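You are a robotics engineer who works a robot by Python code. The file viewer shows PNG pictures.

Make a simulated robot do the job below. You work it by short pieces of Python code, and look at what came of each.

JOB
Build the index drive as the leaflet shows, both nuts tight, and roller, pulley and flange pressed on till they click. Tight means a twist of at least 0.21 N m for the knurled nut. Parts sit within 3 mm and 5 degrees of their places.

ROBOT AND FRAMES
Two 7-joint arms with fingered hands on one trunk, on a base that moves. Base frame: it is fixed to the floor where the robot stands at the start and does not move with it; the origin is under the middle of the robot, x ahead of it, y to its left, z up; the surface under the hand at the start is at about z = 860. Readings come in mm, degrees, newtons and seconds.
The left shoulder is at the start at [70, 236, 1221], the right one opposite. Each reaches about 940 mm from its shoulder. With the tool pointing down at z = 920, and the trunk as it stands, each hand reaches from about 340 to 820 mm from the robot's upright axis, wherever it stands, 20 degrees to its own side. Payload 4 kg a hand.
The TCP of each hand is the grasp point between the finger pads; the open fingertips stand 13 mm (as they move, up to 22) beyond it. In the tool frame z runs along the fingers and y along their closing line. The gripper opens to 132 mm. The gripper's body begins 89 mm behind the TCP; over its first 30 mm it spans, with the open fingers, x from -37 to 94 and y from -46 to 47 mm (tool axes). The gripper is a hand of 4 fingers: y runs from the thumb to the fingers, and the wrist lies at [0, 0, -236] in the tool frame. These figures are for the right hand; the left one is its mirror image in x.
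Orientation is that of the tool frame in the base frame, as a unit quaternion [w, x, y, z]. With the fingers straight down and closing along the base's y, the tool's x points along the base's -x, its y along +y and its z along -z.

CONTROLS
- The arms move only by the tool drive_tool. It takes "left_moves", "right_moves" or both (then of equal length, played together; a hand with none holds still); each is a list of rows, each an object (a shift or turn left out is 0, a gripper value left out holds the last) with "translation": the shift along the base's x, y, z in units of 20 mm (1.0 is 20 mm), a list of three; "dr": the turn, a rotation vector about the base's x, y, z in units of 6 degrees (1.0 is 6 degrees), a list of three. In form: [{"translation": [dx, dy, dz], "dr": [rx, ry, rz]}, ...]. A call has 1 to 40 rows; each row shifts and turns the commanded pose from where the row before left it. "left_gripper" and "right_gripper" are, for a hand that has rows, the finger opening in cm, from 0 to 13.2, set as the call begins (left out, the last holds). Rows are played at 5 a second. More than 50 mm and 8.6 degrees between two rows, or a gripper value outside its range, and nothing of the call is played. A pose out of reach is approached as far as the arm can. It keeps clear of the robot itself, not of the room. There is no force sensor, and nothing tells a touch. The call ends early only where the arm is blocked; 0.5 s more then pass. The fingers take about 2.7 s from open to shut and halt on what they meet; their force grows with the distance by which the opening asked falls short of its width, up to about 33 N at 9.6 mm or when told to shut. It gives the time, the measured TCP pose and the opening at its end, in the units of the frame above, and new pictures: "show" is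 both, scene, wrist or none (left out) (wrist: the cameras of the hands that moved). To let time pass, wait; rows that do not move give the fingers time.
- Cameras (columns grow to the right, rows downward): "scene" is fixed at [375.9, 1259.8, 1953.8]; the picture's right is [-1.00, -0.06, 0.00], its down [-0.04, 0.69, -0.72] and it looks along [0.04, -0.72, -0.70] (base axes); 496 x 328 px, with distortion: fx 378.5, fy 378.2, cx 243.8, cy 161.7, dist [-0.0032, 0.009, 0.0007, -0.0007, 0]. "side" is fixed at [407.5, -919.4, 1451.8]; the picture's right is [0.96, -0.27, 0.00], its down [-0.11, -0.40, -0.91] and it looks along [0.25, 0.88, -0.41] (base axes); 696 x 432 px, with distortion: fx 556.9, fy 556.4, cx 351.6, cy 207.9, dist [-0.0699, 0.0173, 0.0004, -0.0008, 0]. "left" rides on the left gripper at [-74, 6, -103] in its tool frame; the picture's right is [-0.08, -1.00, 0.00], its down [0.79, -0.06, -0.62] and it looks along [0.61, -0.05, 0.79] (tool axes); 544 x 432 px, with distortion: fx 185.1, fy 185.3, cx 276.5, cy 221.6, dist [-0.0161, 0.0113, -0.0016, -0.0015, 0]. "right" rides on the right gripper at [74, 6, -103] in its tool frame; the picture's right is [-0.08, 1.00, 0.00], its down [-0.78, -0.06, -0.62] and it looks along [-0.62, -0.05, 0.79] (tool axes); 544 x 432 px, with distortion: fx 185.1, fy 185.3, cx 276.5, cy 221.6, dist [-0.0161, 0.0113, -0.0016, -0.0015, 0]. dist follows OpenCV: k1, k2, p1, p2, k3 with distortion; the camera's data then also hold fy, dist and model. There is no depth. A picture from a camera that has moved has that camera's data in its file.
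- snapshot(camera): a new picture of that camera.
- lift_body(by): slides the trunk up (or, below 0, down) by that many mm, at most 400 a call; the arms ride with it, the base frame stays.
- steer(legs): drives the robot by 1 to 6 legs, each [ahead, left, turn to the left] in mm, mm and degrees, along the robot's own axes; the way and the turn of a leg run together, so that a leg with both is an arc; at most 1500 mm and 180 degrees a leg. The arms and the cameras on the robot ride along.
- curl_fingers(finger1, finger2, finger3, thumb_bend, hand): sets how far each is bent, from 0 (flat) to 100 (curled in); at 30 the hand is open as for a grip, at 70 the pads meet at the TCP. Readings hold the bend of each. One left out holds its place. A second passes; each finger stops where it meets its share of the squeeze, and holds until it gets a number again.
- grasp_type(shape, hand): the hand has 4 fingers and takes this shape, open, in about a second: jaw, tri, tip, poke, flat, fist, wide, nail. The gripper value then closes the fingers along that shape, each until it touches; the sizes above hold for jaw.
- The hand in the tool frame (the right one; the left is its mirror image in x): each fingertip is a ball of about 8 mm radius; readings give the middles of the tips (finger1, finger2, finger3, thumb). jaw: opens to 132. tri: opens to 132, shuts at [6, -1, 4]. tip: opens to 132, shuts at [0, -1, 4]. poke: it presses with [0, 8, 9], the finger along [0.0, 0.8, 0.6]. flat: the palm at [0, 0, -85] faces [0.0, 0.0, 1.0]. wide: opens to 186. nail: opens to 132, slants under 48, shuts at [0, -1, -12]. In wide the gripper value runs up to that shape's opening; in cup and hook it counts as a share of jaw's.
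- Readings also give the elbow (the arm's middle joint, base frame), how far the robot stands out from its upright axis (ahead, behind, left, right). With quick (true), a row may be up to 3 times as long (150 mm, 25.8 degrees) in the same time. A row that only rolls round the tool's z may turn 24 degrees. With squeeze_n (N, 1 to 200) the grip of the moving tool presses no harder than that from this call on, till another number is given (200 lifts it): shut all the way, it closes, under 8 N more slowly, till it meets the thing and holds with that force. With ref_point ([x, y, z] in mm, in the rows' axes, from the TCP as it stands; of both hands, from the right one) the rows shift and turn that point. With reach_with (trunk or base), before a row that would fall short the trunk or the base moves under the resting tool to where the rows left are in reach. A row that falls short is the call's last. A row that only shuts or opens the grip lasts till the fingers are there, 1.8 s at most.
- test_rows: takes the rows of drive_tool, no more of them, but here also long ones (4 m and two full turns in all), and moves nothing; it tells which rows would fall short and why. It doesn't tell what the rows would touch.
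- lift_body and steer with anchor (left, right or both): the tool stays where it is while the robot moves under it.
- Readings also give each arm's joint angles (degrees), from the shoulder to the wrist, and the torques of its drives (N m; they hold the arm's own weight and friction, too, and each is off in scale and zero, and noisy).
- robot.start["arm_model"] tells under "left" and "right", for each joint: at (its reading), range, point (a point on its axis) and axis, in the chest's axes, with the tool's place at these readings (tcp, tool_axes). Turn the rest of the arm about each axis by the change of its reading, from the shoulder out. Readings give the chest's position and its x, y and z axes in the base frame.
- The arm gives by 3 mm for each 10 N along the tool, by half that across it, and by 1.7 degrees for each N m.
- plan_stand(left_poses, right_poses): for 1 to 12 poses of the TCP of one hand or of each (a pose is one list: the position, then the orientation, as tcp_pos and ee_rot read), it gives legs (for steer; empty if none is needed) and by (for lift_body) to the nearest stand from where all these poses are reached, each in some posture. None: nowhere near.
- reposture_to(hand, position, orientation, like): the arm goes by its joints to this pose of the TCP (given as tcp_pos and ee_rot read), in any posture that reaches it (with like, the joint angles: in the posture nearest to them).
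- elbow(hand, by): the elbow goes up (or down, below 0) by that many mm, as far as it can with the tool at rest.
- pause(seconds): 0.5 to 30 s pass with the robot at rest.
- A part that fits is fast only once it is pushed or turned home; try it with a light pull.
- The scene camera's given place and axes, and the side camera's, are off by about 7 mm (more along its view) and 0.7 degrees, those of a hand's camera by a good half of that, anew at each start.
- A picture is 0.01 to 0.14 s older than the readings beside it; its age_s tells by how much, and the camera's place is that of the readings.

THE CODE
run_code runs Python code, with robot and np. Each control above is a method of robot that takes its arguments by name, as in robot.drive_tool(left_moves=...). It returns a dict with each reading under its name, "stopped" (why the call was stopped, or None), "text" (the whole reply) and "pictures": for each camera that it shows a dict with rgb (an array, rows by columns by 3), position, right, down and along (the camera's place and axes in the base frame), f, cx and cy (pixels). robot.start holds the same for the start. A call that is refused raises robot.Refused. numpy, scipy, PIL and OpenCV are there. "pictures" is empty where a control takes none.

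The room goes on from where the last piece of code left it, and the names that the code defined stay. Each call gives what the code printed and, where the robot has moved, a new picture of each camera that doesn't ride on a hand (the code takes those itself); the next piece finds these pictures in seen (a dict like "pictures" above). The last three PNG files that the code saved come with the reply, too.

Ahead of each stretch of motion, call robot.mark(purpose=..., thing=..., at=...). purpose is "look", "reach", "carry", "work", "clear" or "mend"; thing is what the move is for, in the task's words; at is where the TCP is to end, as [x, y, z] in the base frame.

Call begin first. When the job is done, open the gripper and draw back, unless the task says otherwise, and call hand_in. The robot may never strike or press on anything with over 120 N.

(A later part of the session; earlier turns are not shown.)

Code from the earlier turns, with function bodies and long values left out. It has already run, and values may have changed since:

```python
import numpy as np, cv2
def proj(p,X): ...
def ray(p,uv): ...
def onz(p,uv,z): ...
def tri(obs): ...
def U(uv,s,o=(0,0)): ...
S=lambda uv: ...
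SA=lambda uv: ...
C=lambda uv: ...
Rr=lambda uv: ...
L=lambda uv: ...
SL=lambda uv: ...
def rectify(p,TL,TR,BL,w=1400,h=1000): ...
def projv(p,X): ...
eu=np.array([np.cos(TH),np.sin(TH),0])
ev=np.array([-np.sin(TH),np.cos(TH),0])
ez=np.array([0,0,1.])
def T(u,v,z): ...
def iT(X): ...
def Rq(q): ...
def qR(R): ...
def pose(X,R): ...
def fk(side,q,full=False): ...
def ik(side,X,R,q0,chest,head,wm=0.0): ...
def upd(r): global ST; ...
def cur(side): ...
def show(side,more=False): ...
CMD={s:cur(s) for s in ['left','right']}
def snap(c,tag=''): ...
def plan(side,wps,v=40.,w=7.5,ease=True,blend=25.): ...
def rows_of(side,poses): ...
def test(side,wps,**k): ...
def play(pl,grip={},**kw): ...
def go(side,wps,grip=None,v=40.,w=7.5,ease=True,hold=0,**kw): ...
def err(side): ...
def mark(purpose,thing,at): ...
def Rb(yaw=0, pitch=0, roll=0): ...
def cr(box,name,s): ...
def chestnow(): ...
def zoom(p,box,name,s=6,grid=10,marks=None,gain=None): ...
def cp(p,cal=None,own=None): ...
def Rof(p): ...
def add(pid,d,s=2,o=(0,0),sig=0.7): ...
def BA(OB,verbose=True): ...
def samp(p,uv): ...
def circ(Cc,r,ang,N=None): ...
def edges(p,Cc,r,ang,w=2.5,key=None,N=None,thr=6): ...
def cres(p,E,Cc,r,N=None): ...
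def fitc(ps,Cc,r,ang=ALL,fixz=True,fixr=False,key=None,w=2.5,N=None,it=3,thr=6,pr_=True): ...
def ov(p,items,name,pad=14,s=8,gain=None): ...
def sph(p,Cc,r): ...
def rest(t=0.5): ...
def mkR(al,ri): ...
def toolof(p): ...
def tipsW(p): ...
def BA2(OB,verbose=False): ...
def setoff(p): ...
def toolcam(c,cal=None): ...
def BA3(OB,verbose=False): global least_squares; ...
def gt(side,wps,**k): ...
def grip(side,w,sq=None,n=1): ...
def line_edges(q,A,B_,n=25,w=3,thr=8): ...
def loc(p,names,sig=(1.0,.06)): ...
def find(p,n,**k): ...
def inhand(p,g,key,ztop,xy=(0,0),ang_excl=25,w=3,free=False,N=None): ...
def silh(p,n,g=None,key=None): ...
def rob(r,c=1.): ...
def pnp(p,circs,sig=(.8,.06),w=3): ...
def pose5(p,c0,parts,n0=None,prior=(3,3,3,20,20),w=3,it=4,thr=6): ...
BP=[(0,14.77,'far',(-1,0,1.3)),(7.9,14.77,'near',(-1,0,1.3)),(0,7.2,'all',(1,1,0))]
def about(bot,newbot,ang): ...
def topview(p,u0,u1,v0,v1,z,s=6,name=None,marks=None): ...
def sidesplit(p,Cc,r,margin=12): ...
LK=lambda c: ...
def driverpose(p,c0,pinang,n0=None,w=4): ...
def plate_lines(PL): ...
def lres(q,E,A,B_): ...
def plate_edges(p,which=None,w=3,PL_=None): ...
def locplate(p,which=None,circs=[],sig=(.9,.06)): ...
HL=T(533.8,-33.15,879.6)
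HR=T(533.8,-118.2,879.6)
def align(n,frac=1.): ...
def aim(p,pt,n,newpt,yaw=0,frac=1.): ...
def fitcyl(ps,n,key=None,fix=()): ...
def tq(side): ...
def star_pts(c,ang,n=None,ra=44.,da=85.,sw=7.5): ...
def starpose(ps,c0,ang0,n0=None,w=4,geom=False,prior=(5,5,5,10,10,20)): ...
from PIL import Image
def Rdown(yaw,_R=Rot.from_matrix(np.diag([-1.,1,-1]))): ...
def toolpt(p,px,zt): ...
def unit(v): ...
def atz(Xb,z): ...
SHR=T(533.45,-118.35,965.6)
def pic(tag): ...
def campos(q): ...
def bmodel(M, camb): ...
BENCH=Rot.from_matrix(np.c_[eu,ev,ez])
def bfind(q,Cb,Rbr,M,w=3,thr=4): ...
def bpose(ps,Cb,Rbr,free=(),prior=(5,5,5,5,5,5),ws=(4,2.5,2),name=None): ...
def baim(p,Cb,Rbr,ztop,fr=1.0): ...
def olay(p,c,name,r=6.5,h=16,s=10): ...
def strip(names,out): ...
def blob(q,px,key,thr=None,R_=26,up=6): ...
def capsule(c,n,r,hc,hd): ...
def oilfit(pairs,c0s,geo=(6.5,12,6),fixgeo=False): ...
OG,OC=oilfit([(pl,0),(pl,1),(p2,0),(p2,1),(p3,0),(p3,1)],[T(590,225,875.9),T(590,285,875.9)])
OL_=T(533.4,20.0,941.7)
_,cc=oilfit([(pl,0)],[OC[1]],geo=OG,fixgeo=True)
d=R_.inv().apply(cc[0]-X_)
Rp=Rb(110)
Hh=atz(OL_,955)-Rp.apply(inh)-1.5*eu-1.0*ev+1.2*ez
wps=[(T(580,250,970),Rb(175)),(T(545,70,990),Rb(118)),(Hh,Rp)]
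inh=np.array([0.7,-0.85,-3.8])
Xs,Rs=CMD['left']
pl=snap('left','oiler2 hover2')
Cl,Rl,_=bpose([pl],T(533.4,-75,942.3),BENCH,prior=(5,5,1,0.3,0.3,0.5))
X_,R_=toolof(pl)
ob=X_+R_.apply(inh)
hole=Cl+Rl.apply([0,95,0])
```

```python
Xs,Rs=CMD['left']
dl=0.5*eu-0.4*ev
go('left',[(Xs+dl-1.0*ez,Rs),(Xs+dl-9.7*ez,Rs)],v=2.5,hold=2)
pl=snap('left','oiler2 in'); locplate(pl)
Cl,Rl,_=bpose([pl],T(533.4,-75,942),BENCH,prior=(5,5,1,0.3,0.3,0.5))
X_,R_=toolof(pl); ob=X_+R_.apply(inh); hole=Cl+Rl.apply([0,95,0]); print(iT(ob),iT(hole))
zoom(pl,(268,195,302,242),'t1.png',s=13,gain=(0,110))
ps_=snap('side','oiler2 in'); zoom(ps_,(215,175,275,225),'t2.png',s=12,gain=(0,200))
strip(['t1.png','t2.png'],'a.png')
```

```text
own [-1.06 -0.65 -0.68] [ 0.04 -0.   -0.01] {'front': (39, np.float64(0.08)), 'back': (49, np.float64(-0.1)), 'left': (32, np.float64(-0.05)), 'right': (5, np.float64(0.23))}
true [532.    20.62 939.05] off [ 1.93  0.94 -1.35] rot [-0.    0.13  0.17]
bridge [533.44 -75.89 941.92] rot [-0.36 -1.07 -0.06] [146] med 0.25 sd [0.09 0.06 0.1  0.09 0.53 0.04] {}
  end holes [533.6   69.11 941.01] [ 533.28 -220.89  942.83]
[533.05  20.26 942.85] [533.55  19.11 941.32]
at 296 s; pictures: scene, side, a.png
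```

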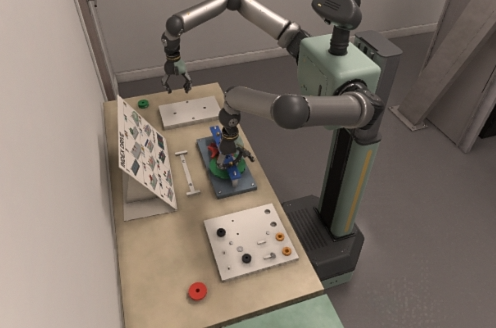

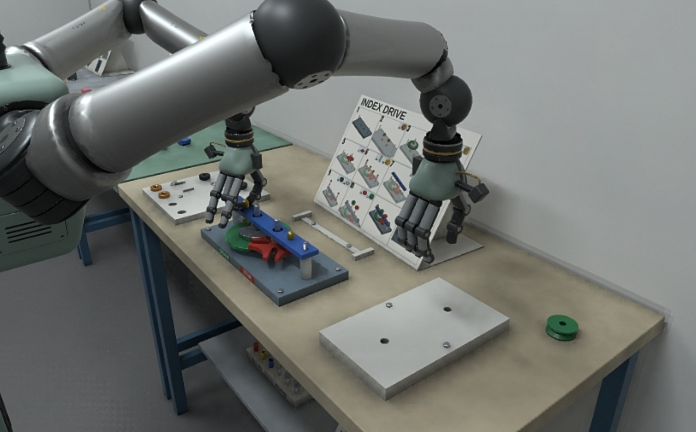

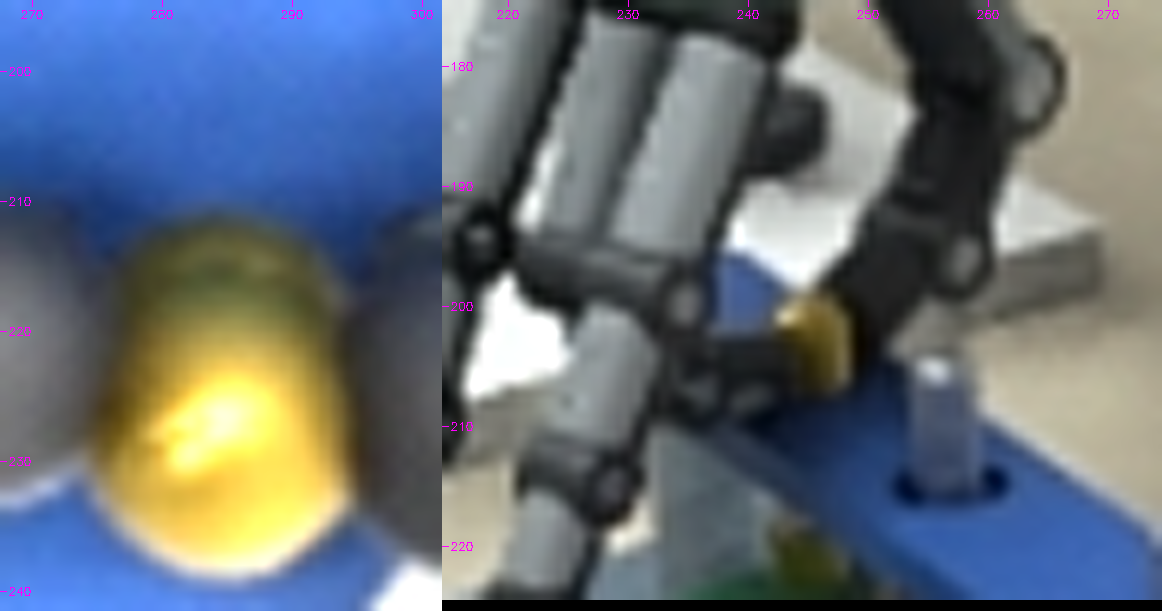

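```python
Xs,Rs=CMD['left']
mark('clear','oiler',atz(Xs,978))
grip('left',26)
go('left',[(atz(Xs,973),Rs)],v=18)
pl=snap('left','oiler2 left'); locplate(pl)
_,cc=oilfit([(pl,0)],[atz(hole,941.8)],geo=OG,fixgeo=True)
zoom(pl,(240,150,330,250),'b.png',s=6)
B3=T(458.6,345.3,884.07)
mark('reach','bushing',atz(B3,872))
wps=[(T(510,130,980),Rb(112)),(T(462,320,935),Rb(118)),(atz(B3,903),Rb(118))]
go('left',wps,grip=40,v=38,w=8,hold=2)
pl=snap('left','bush3'); loc(pl,['bush3','bush4'])
cb3,_=fitc([pl],B3,14.78,key=(-1,0,1.3))
X_,R_=toolof(pl); print(R_.inv().apply(cb3-X_))
show('left',True)
Image.fromarray(pl['rgb']).resize((1088,864),Image.LANCZOS).save('a.png')
```

```text
own [-0.63 -1.02 -0.58] [ 0.04  0.01 -0.01] {'front': (42, np.float64(0.08)), 'back': (55, np.float64(-0.08)), 'left': (32, np.float64(-0.07)), 'right': (10, np.float64(0.23))}
true [532.82  20.34 970.6 ] off [ 2.76  0.66 -2.4 ] rot [-0.15  0.16  0.16]
geo [ 5.75 14.03  2.27] [array([534.12,  18.88, 941.8 ])] med 0.23082703117843195
pnp own [-1.15  0.2  -0.3   0.   -0.   -0.01] med 0.07
true [461.13 345.2  901.  ] off [ 2.53 -0.1  -2.  ] rot [ 0.04 -0.21 -0.03]
  circle [458.28 345.89 884.07] r 15.15 n [60] med 0.19
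[-1.96  2.25 16.92]
left uvz [461.61 345.27 901.2 ] rot [117.89  -0.04   0.11] w 37.5 q [126.6, 72.1, -134.4, 119.9, -76.6, 4.3, -18.2] t 302.6
  tips [[-23.2, 103.0, -12.4], [0.1, 28.5, -10.7], [22.7, 103.0, -12.6], [-0.1, -29.7, -13.3]] bend [1.0, 62.0, 0.0, 42.0] tq [10.34, -8.13, 8.23, -0.7, -0.01, 0.04, 0.12]
at 303 s; pictures: scene, side, b.png, a.png
```

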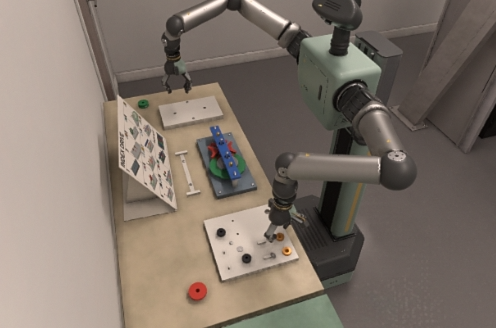

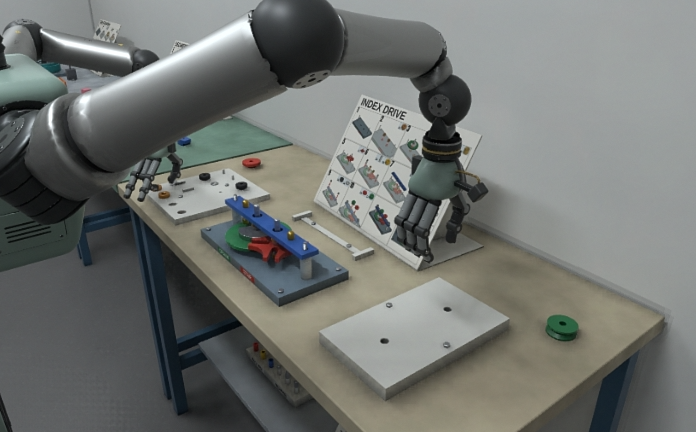

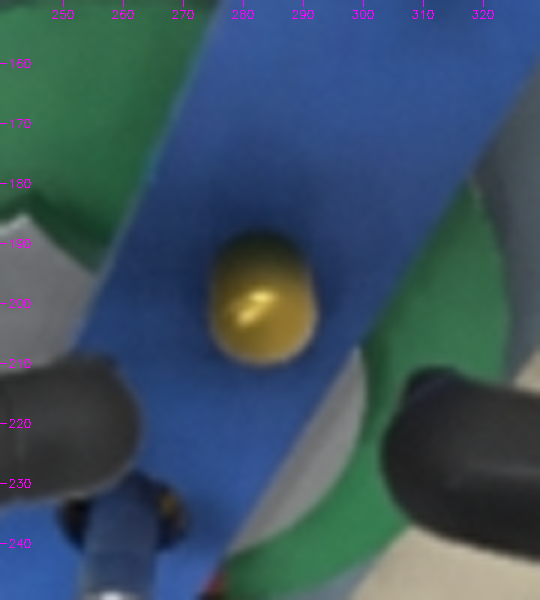

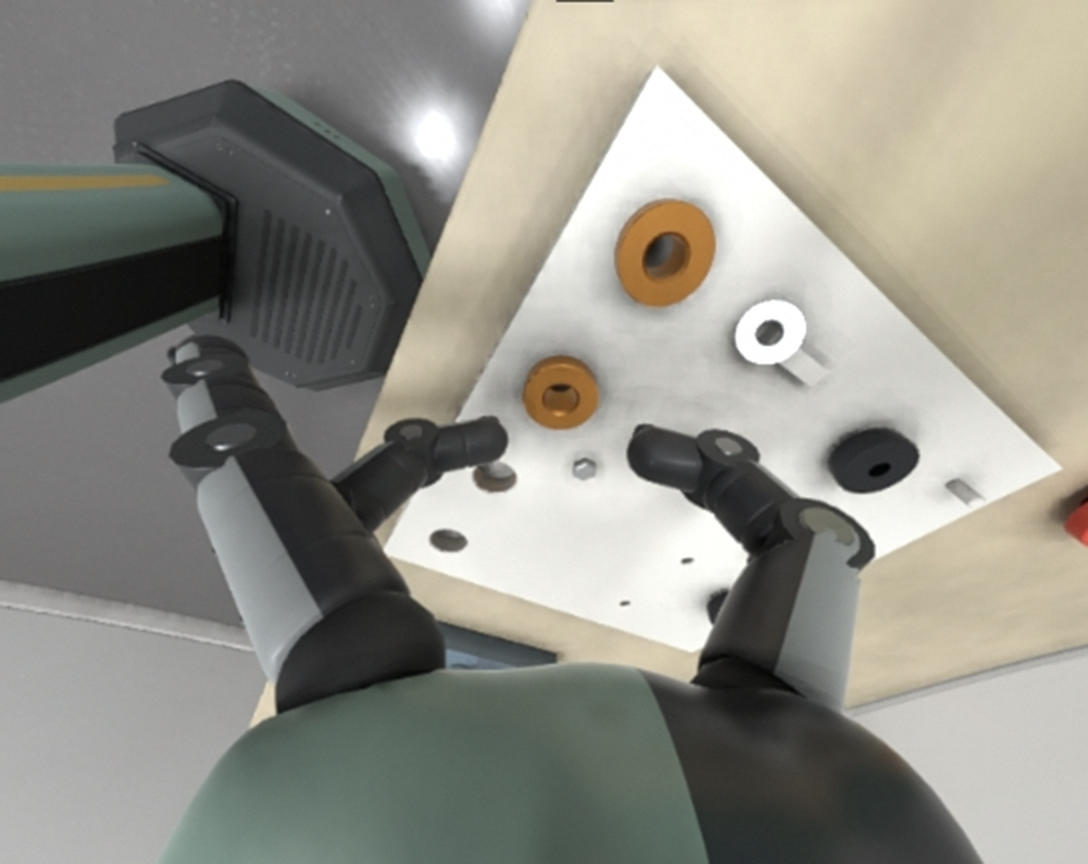

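```python
Xs,Rs=CMD['left']
tgt=np.array([-0.1,-0.9,-11.0])
dd=R_.apply(R_.inv().apply(0.5*(cb3+B3)-X_)-tgt)
go('left',[(Xs+dd-0.6*eu,Rs)],v=12,hold=1)
pl=snap('left','bush3 at'); loc(pl,['bush3','bush4'])
cb3,_=fitc([pl],B3,14.78,key=(-1,0,1.3))
X_,R_=toolof(pl); d=R_.inv().apply(cb3-X_); print(d)
zoom(pl,(200,160,380,290),'a.png',s=5)
```

```text
pnp own [-0.36  0.61 -0.57 -0.   -0.   -0.  ] med 0.07
true [456.75 345.76 872.67] off [ 2.15  0.57 -2.39] rot [-0.05 -0.13 -0.01]
  circle [458.49 345.71 884.07] r 15.00 n [58] med 0.20
[  0.88  -1.53 -11.39]
at 304 s; pictures: scene, side, a.png
```

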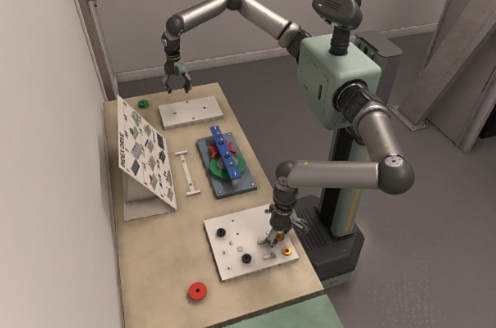

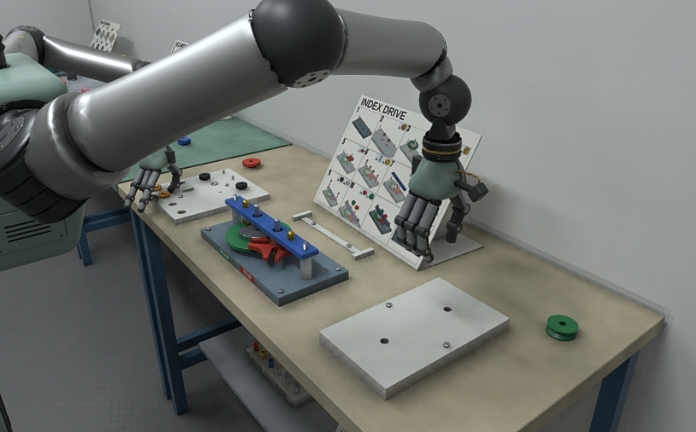

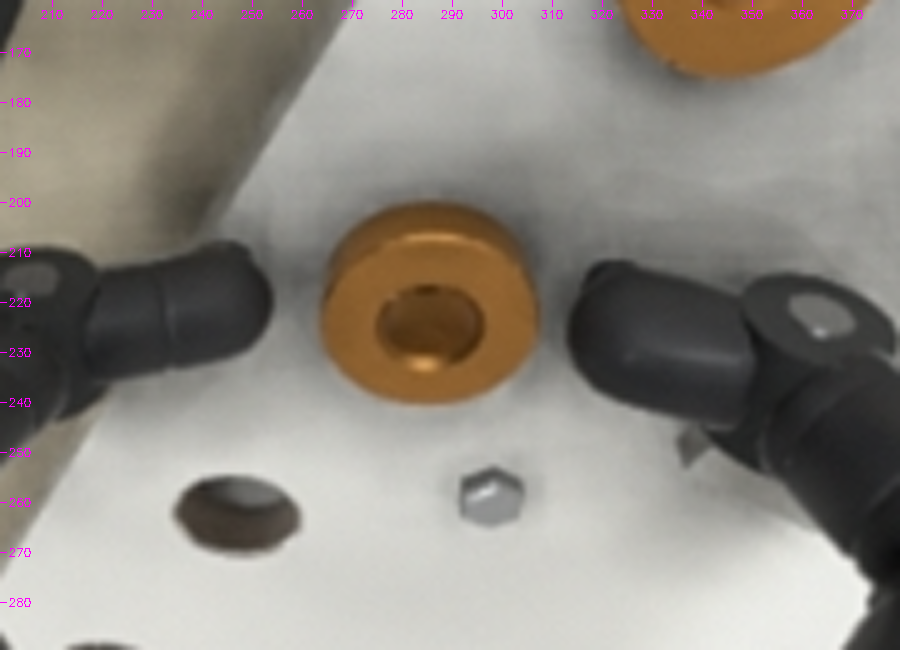

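```python
Xs,Rs=CMD['left']
go('left',[(Xs+R_.apply([0.8,-0.4,0])-0.3*ez,Rs),(Xs+R_.apply([0.8,-0.4,0])-1.7*ez,Rs)],v=1.5)
pl=snap('left','bush3 at2'); loc(pl,['bush3','bush4'])
cb3,_=fitc([pl],B3,14.78,key=(-1,0,1.3))
X_,R_=toolof(pl); d=R_.inv().apply(cb3-X_); print(d)
if abs(d[0])<0.8:
    Xs,Rs=CMD['left']
    grip('left',0,12); rest(0.6)
    mark('carry','bushing',atz(HR,939))
    play({'left':[(Xs+h*ez,Rs) for h in (1.5,4.5,9.5,17.5,28)]})
    pl=snap('left','bush3 up')
    show('left',True)
    X_,R_=toolof(pl)
    cB,nB=pose5(pl,X_+R_.apply([0,-1,-11.2]),BP,n0=ez,prior=(3,3,1,20,20),w=3)
zoom(pl,(200,160,380,290),'a.png',s=5)
```

```text
pnp own [-0.37 -0.52  0.87 -0.01 -0.01  0.  ] med 0.07
true [457.52 345.4  872.31] off [ 2.19  0.73 -1.05] rot [-0.07 -0.24 -0.06]
  circle [458.58 345.63 884.07] r 14.91 n [56] med 0.11
[  0.33  -1.08 -11.75]
left uvz [457.41 346.06 900.5 ] rot [117.89  -0.15   0.07] w 24.4 q [122.8, 73.7, -129.8, 120.3, -78.4, 3.2, -18.6] t 307.4
  tips [[-23.3, 76.6, 3.4], [0.1, 18.2, -11.2], [23.0, 79.3, 3.1], [0.0, -23.4, -13.5]] bend [27.0, 69.0, 24.0, 50.0] tq [10.52, -7.43, 8.71, -1.02, -0.03, 0.02, 0.14]
pose [458.47 344.71 912.28] normal [ 0.03 -0.01  1.  ] tilt 1.9 tool [  0.05  -0.96 -12.48] [23, 22, 60] med 0.18 sd [0.14 0.19 0.32 0.52 0.49]
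at 307 s; pictures: scene, side, a.png
```

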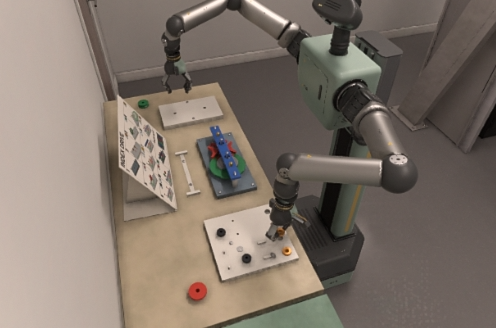

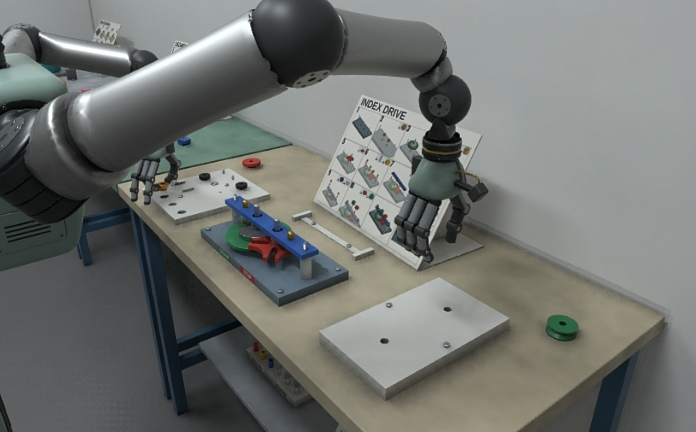

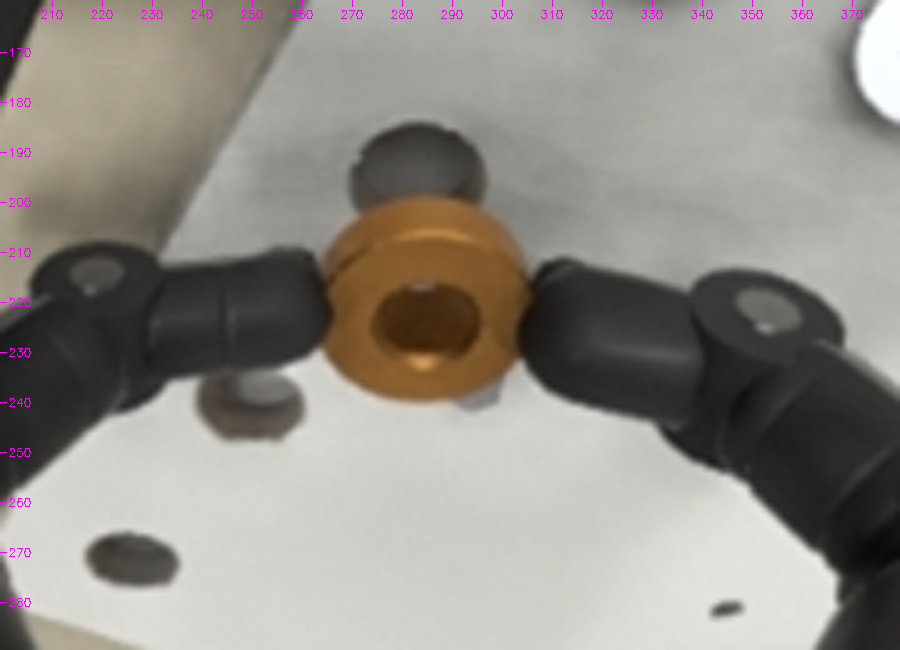

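```python
Rp=Rb(100)
inh=np.array([0.1,-1.0,6.3])
Hh=atz(SHR,970)-Rp.apply(inh)-1.9*eu+0.5*ev+1.6*ez
wps=[(T(470,290,975),Rb(116)),(T(505,90,998),Rb(108)),(T(528,-95,996),Rp),(Hh,Rp)]
go('left',wps,v=40,w=8,hold=2)
pl=snap('left','bush3 hover'); locplate(pl)
X_,R_=toolof(pl)
cB,nB=pose5(pl,X_+R_.apply([0,-1,-11.7]),BP,n0=ez,prior=(3,3,0.6,20,20),w=3)
print(iT(cB-18*nB))
Cl,Rl,_=bpose([pl],T(533.4,-75,942.3),BENCH,prior=(5,5,1,0.3,0.3,0.5))
ov(pl,[(cB,14.8,nB),(cB-8*nB,14.8,nB),(cB,7.2,nB),(SHR,6),(atz(SHR,942.3),10.2)],'a.png')
```

```text
own [0.11 0.33 0.22] [ 0.01  0.01 -0.01] {'front': (40, np.float64(0.03)), 'back': (35, np.float64(-0.02)), 'right': (13, np.float64(0.08))}
true [ 533.95 -117.23  975.94] off [ 3.4   0.7  -1.96] rot [-0.21  0.14  0.04]
pose [ 535.31 -117.3   988.07] normal [ 0.03 -0.03  1.  ] tilt 2.5 tool [  0.35  -1.3  -12.13] [21, 22, 60] med 0.21 sd [0.09 0.23 0.33 0.55 0.6 ]
[ 534.7  -116.79  970.09]
bridge [533.51 -75.15 942.29] rot [-0.21 -1.1  -0.07] [127] med 0.23 sd [0.07 0.07 0.21 0.1  0.46 0.04] {}
  end holes [533.71  69.85 941.75] [ 533.32 -220.14  942.84]
at 312 s; pictures: scene, side, a.png
```

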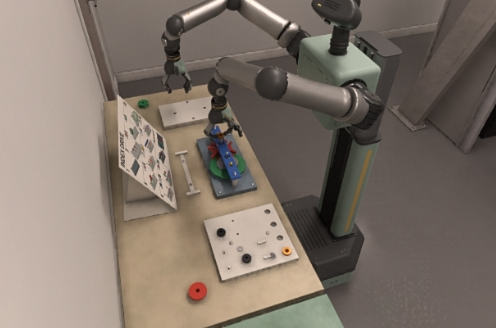

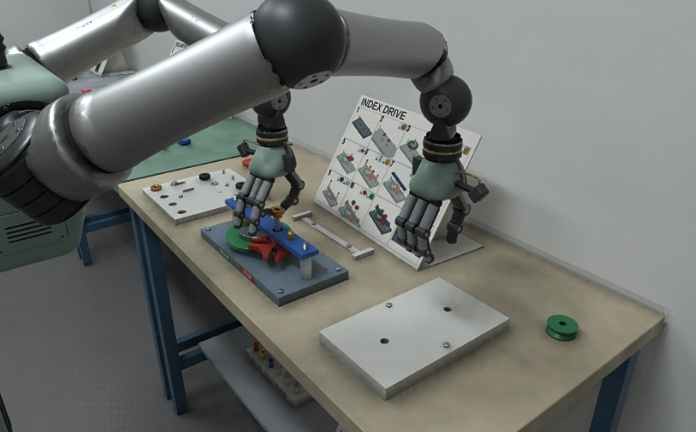

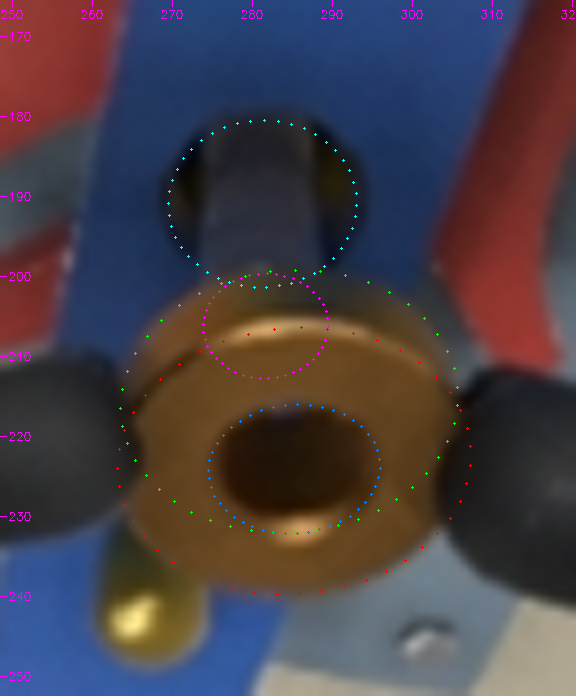

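```python
print(iT(onz(cp(pic('oiler1 hover')),(297.3,140.3),965.6)))
Xa,Ra=aim(pl,cB-18*nB,nB,atz(SHR,967.3)+0.3*eu-0.3*ev,frac=0.6)
go('left',[(Xa,Ra)],v=3,hold=1)
pl=snap('left','bush3 hover2'); locplate(pl)
X_,R_=toolof(pl)
cB,nB=pose5(pl,X_+R_.apply([0.3,-1.3,-11.9]),BP,n0=ez,prior=(3,3,0.6,20,20),w=3)
print(iT(cB-18*nB))
```

```text
[843.21 295.94 965.6 ]
own [-1.15 -0.03  0.55] [ 0.01 -0.02 -0.  ] {'front': (41, np.float64(0.08)), 'back': (33, np.float64(0.03)), 'right': (13, np.float64(-0.04))}
true [ 532.24 -119.09  974.05] off [ 2.76  0.59 -1.05] rot [-0.05  0.32  0.08]
pose [ 533.26 -118.75  986.56] normal [ 0.03 -0.01  1.  ] tilt 1.7 tool [  0.1   -1.21 -12.49] [19, 22, 60] med 0.21 sd [0.1  0.23 0.33 0.53 0.64]
[ 532.77 -118.5   968.56]
at 313 s; pictures: scene, side
```

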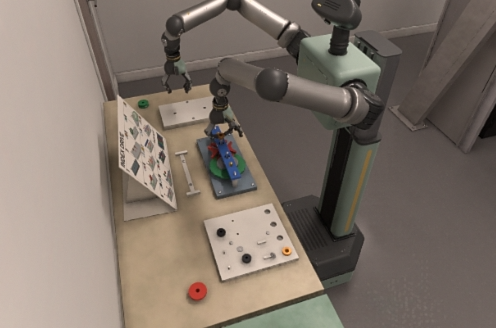

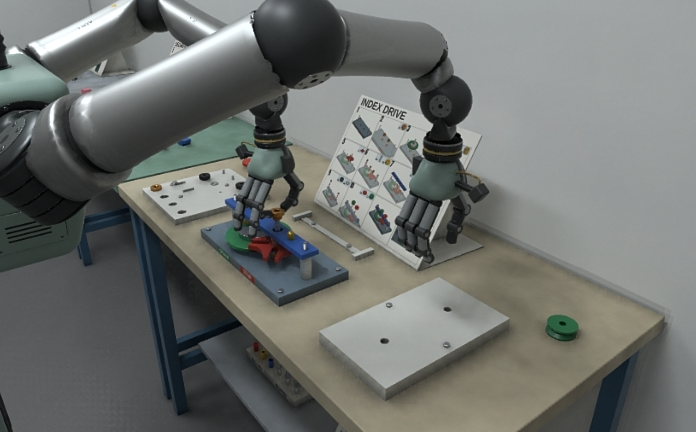

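```python
Xs,Rs=CMD['left']
dl=0.7*eu
go('left',[(Xs+dl-2*ez,Rs),(Xs+dl-15*ez,Rs)],v=3.5,hold=1)
pl=snap('left','bush3 on'); locplate(pl)
X_,R_=toolof(pl)
cB,nB=pose5(pl,X_+R_.apply([0.2,-1.3,-12.2]),BP,n0=ez,prior=(3,3,1.0,20,20),w=3)
print(iT(cB-18*nB))
zoom(pl,(220,160,350,270),'a.png',s=6)
```

```text
own [ 0.86  0.01 -0.16] [0.01 0.02 0.  ] {'front': (39, np.float64(-0.02)), 'back': (33, np.float64(-0.01)), 'right': (15, np.float64(0.05))}
true [ 532.09 -118.99  958.88] off [ 1.91  0.7  -1.22] rot [-0.11 -0.14  0.05]
pose [ 533.09 -118.82  971.  ] normal [ 0.03 -0.06  1.  ] tilt 3.6 tool [  0.28  -1.24 -12.1 ] [23, 15, 60] med 0.26 sd [0.12 0.3  0.39 0.49 0.55]
[ 532.58 -117.79  953.04]
at 314 s; pictures: scene, side, a.png
```

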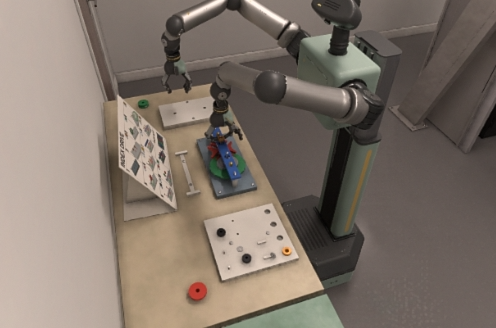

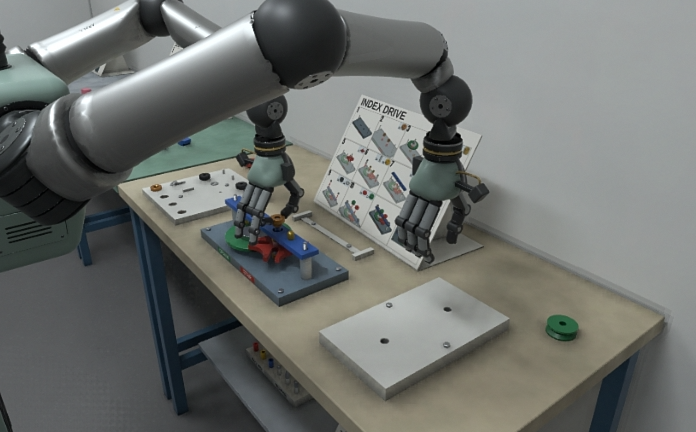

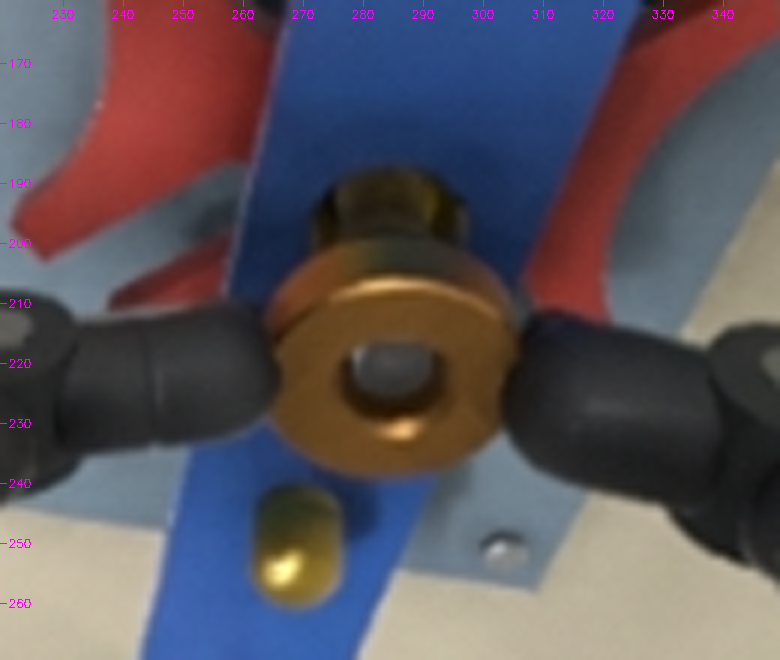

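```python
Xs,Rs=CMD['left']
dl=0.6*eu+0.4*ev
go('left',[(Xs+dl-8*ez,Rs),(Xs+dl-20.3*ez,Rs)],v=4,hold=1)
pl=snap('left','bush3 in'); locplate(pl)
X_,R_=toolof(pl)
cB,nB=pose5(pl,X_+R_.apply([0.2,-1.3,-12.2]),BP,n0=ez,prior=(3,3,1.5,20,20),w=3)
print(iT(cB-18*nB))
zoom(pl,(220,160,350,270),'t1.png',s=5)
ps_=snap('side','bush3 in S'); zoom(ps_,(250,200,310,250),'t2.png',s=11,gain=(0,200))
strip(['t1.png','t2.png'],'a.png')
```

```text
own [-0.05  0.4  -0.14] [ 0.02 -0.    0.01] {'front': (36, np.float64(0.03)), 'back': (31, np.float64(0.0)), 'right': (18, np.float64(-0.01))}
true [ 533.2  -118.4   939.27] off [ 2.42  0.88 -0.53] rot [-0.09 -0.16  0.12]
pose [ 533.65 -117.11  953.16] normal [ 0.02 -0.04  1.  ] tilt 2.4 tool [ -0.88  -0.94 -13.9 ] [16, 22, 52] med 0.12 sd [0.09 0.24 0.33 0.55 0.67]
[ 533.34 -116.44  935.18]
at 316 s; pictures: scene, side, a.png
```

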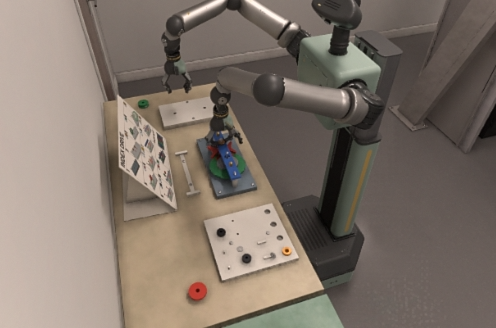

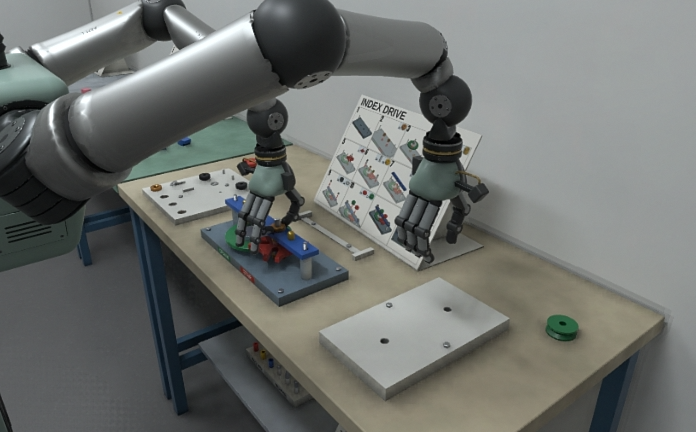

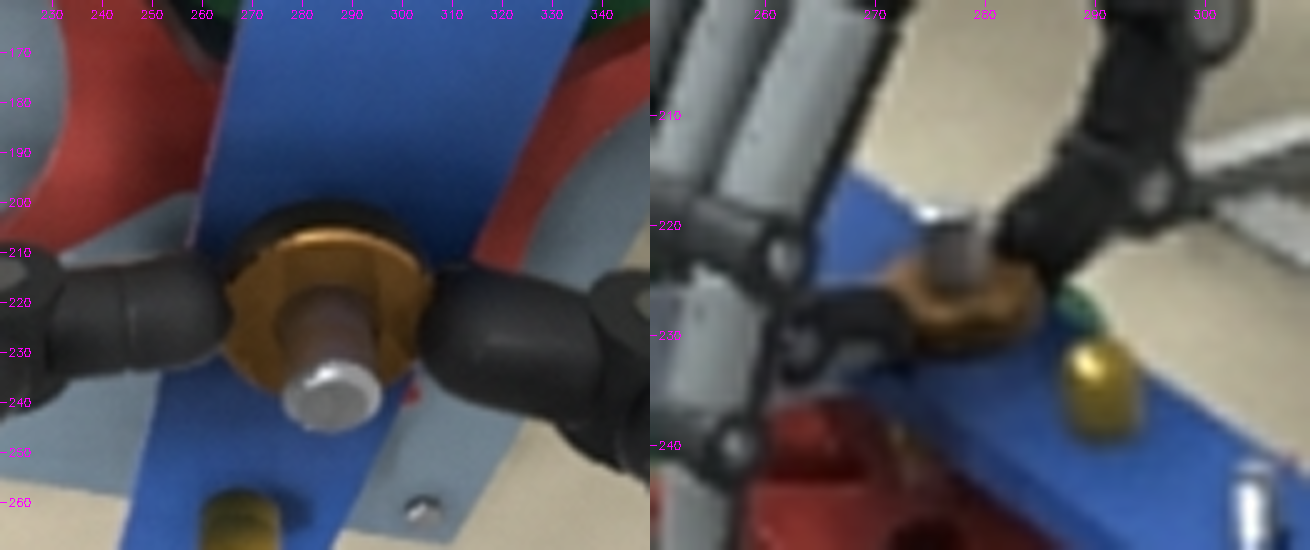

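```python
Xs,Rs=CMD['left']
mark('clear','bushing',atz(Xs,980))
grip('left',40)
go('left',[(atz(Xs,977),Rs)],v=18)
pl=snap('left','bush3 left'); locplate(pl)
cB,nB=pose5(pl,T(533.45,-117.8,950.3),BP[:2],n0=ez,prior=(1,1,3,5,5),w=3)
zoom(pl,(230,140,340,250),'b.png',s=6)
B4=T(458.4,405.5,884.07)
mark('reach','bushing',atz(B4,872))
wps=[(T(520,0,992),Rb(108)),(T(465,370,945),Rb(136)),(atz(B4,903)-2.3*eu,Rb(138))]
go('left',wps,v=40,w=8,hold=2)
pl=snap('left','bush4'); loc(pl,['bush4','knurl'])
cb4,_=fitc([pl],B4,14.78,key=(-1,0,1.3))
X_,R_=toolof(pl); print(R_.inv().apply(cb4-X_))
show('left',True)
Image.fromarray(pl['rgb']).resize((1088,864),Image.LANCZOS).save('a.png')
```

```text
own [0.68 0.35 0.73] [ 0.01  0.02 -0.  ] {'front': (39, np.float64(0.06)), 'back': (35, np.float64(-0.08)), 'right': (15, np.float64(-0.0))}
true [ 532.46 -118.72  975.02] off [ 1.68  0.56 -1.98] rot [-0.15 -0.17  0.01]
pose [ 532.21 -118.47  951.02] normal [-0.29  0.04  0.96] tilt 17.0 tool [-0.85  0.68 23.98] [23, 22] med 0.17 sd [0.26 0.28 0.66 1.92 1.68]
pnp own [ 0.51  0.73 -0.82  0.01 -0.02  0.03] med 0.07
true [457.87 406.95 900.2 ] off [ 1.77  1.45 -2.8 ] rot [-0.21 -0.24  0.03]
  circle [458.23 405.68 884.07] r 15.04 n [60] med 0.19
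[ 1.03  0.71 16.13]
left uvz [456.93 406.5  901.  ] rot [137.98  -0.25   0.07] w 40.2 q [126.4, 79.6, -132.1, 112.8, -81.6, 3.2, -11.1] t 323.0
  tips [[-22.8, 102.1, -12.2], [-0.3, 28.2, -10.9], [22.8, 102.7, -11.9], [-0.2, -30.1, -11.5]] bend [2.0, 62.0, 0.0, 45.0] tq [9.88, -9.33, 8.73, -0.9, 0.05, 0.03, 0.1]
at 323 s; pictures: scene, side, b.png, a.png
```

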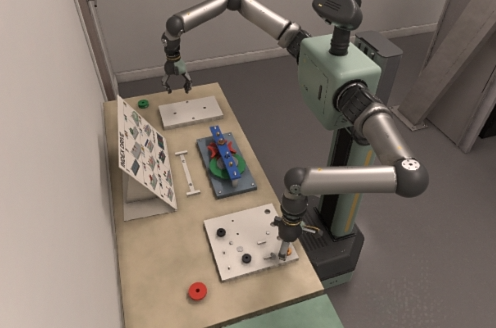

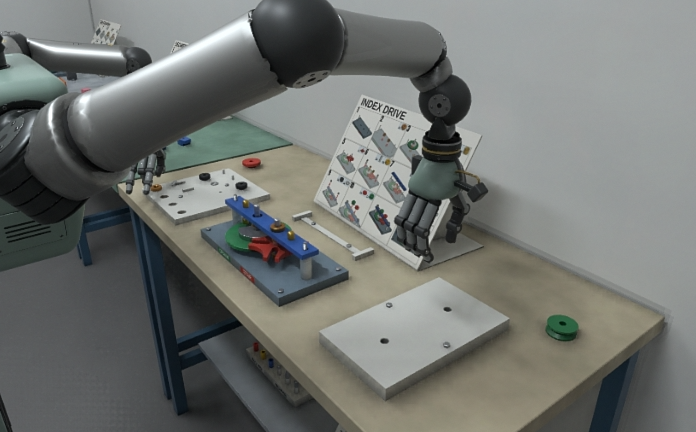

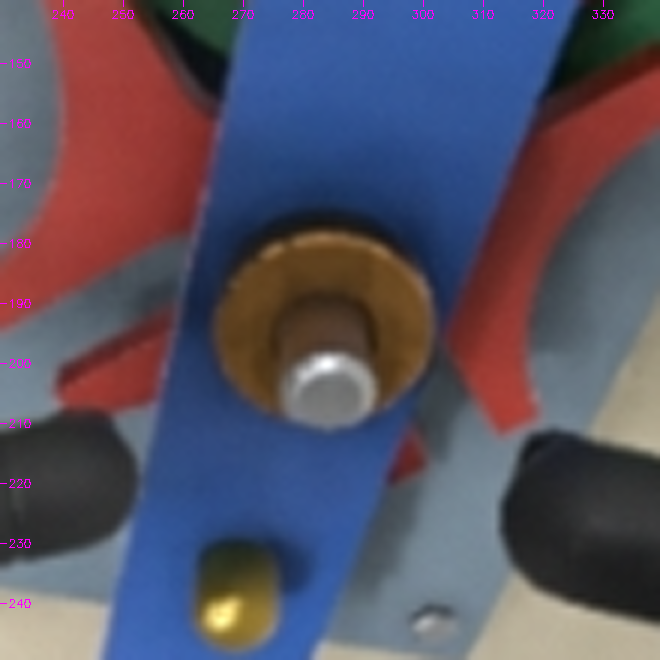

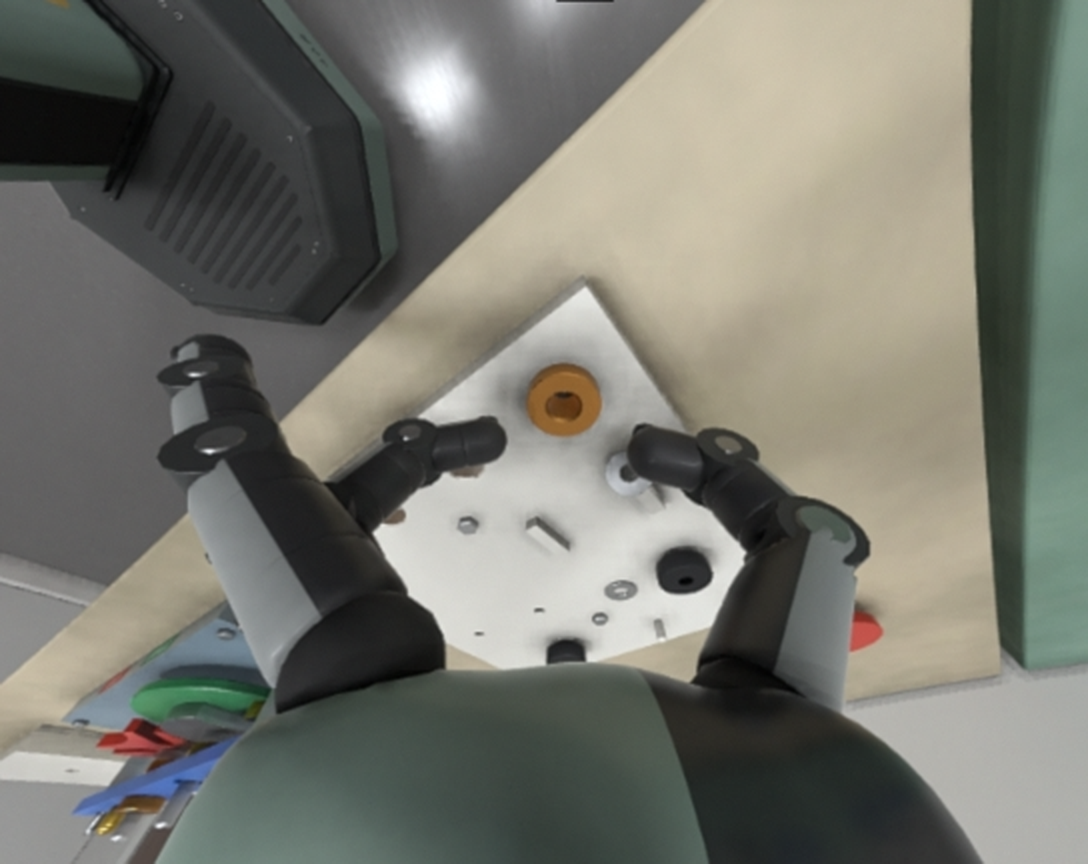

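```python
Xs,Rs=CMD['left']
tgt=np.array([0.0,-0.9,-11.0])
dd=R_.apply(R_.inv().apply(cb4-X_)-tgt)
go('left',[(Xs+dd,Rs)],v=12,hold=1)
pl=snap('left','bush4 at'); loc(pl,['bush4','knurl'])
cb4,_=fitc([pl],B4,14.78,key=(-1,0,1.3))
X_,R_=toolof(pl); d=R_.inv().apply(cb4-X_); print(d)
zoom(pl,(200,160,380,290),'a.png',s=5)
```

```text
pnp own [-0.92  1.28 -0.34 -0.    0.01  0.02] med 0.07
true [457.69 404.68 873.12] off [ 1.79  1.17 -2.75] rot [0.01 0.03 0.01]
  circle [458.44 405.65 884.07] r 14.97 n [58] med 0.11
[ -0.09  -1.22 -10.95]
at 324 s; pictures: scene, side, a.png
```

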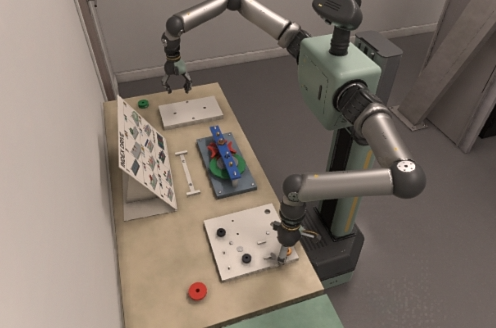

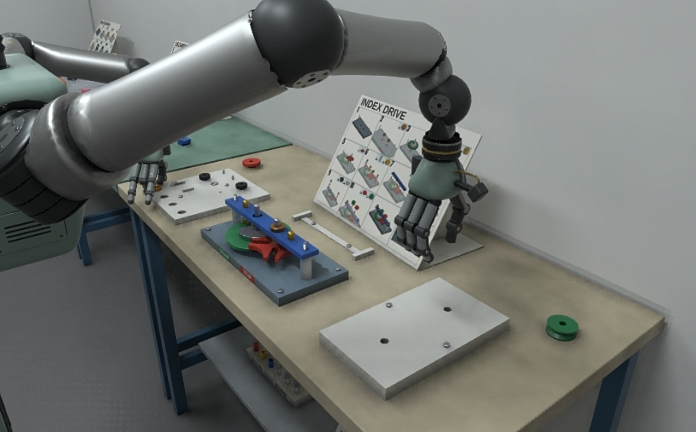

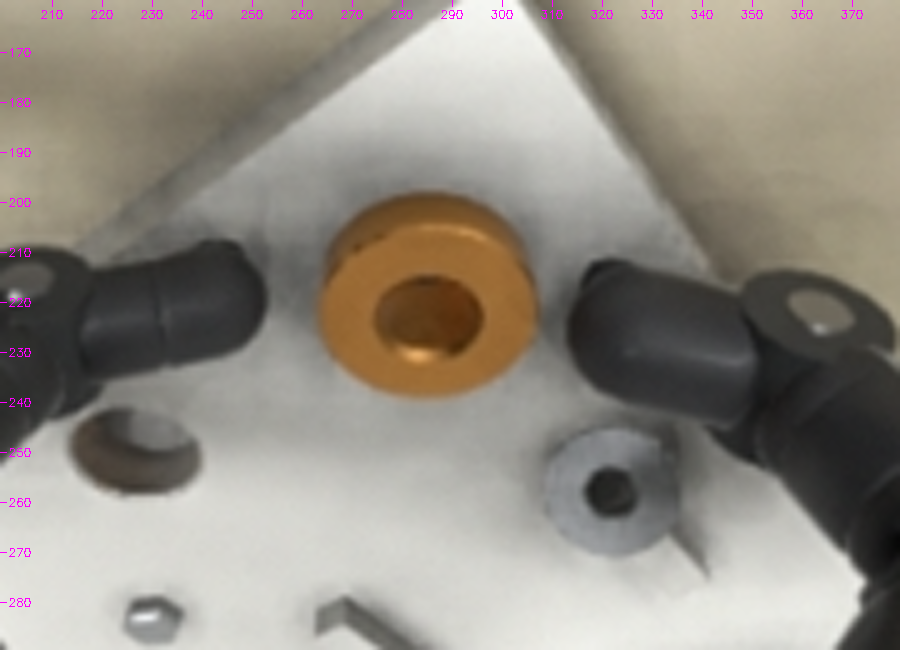

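```python
Xs,Rs=CMD['left']
go('left',[(Xs-2.2*ez+R_.apply([-0.2,0,0]),Rs)],v=1.5)
Xs,Rs=CMD['left']
grip('left',0,12); rest(0.6)
mark('carry','bushing',atz(HL,939))
play({'left':[(Xs+h*ez,Rs) for h in (1.5,4.5,9.5,17.5,28)]})
pl=snap('left','bush4 up')
show('left',True)
X_,R_=toolof(pl)
cB,nB=pose5(pl,X_+R_.apply([0,-1,-11.6]),BP,n0=ez,prior=(3,3,1,20,20),w=3)
zoom(pl,(200,160,380,290),'a.png',s=5)
```

```text
left uvz [458.35 404.66 900.2 ] rot [138.09  -0.25   0.07] w 23.5 q [124.8, 79.4, -130.5, 112.9, -81.8, 3.1, -10.7] t 327.5
  tips [[-23.0, 76.6, 3.7], [-0.4, 17.5, -11.1], [22.9, 78.6, 2.8], [0.1, -23.6, -13.3]] bend [27.0, 70.0, 25.0, 50.0] tq [9.7, -8.69, 8.94, -0.91, -0.06, 0.09, 0.05]
pose [457.17 407.44 911.28] normal [0.03 0.02 1.  ] tilt 1.9 tool [ -1.55  -1.67 -12.19] [23, 22, 60] med 0.18 sd [0.19 0.13 0.31 0.54 0.49]
at 328 s; pictures: scene, side, a.png
```

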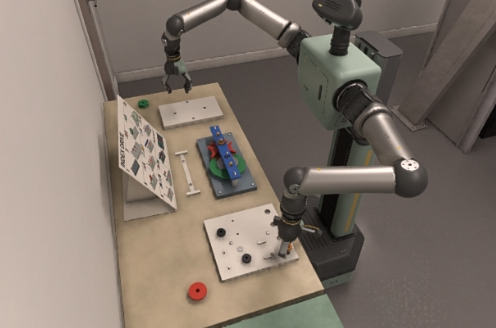

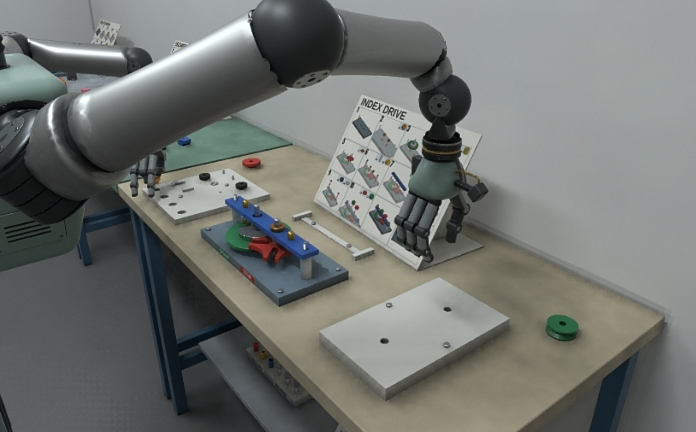

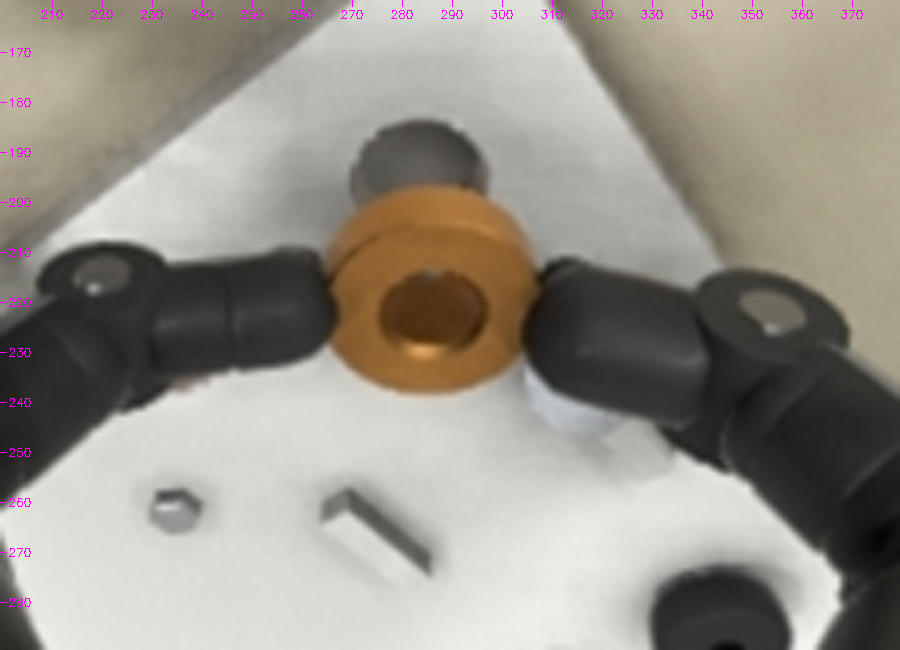

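```python
Rp=Rb(105)
SHL=T(534.0,-32.4,965.6)
inh=np.array([-1.3,-1.6,6.2])
Hh=atz(SHL,970)-Rp.apply(inh)-2.7*eu-0.3*ev+2.0*ez
wps=[(T(470,350,975),Rb(134)),(T(510,110,998),Rb(114)),(T(528,-10,995),Rp),(Hh,Rp)]
go('left',wps,v=40,w=8,hold=2)
pl=snap('left','bush4 hover'); locplate(pl)
X_,R_=toolof(pl)
cB,nB=pose5(pl,X_+R_.apply([-1.3,-1.6,-11.8]),BP,n0=ez,prior=(3,3,0.6,20,20),w=3)
print(iT(cB-18*nB))
Cl,Rl,_=bpose([pl],T(533.4,-75,942.3),BENCH,prior=(5,5,1,0.3,0.3,0.5))
ov(pl,[(cB,14.8,nB),(cB-8*nB,14.8,nB),(cB,7.2,nB),(SHL,6),(atz(SHL,942.3),10.2),(atz(SHL,942.3),6)],'a.png')
```

```text
own [-0.69 -0.29 -0.45] [ 0.03 -0.01  0.01] {'front': (45, np.float64(0.08)), 'back': (48, np.float64(-0.11)), 'left': (8, np.float64(-0.07)), 'right': (20, np.float64(0.1))}
true [532.45 -34.35 976.54] off [ 2.36  0.02 -1.66] rot [-0.02  0.08  0.16]
pose [534.12 -32.56 988.59] normal [ 0.06 -0.01  1.  ] tilt 3.4 tool [ -1.29  -2.06 -12.06] [20, 22, 60] med 0.20 sd [0.1  0.2  0.3  0.55 0.55]
[533.05 -32.43 970.63]
bridge [533.95 -75.58 941.83] rot [-0.43 -1.03 -0.01] [154] med 0.24 sd [0.08 0.08 0.14 0.06 0.53 0.03] {}
  end holes [533.98  69.42 940.75] [ 533.92 -220.57  942.91]
at 332 s; pictures: scene, side, a.png
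```

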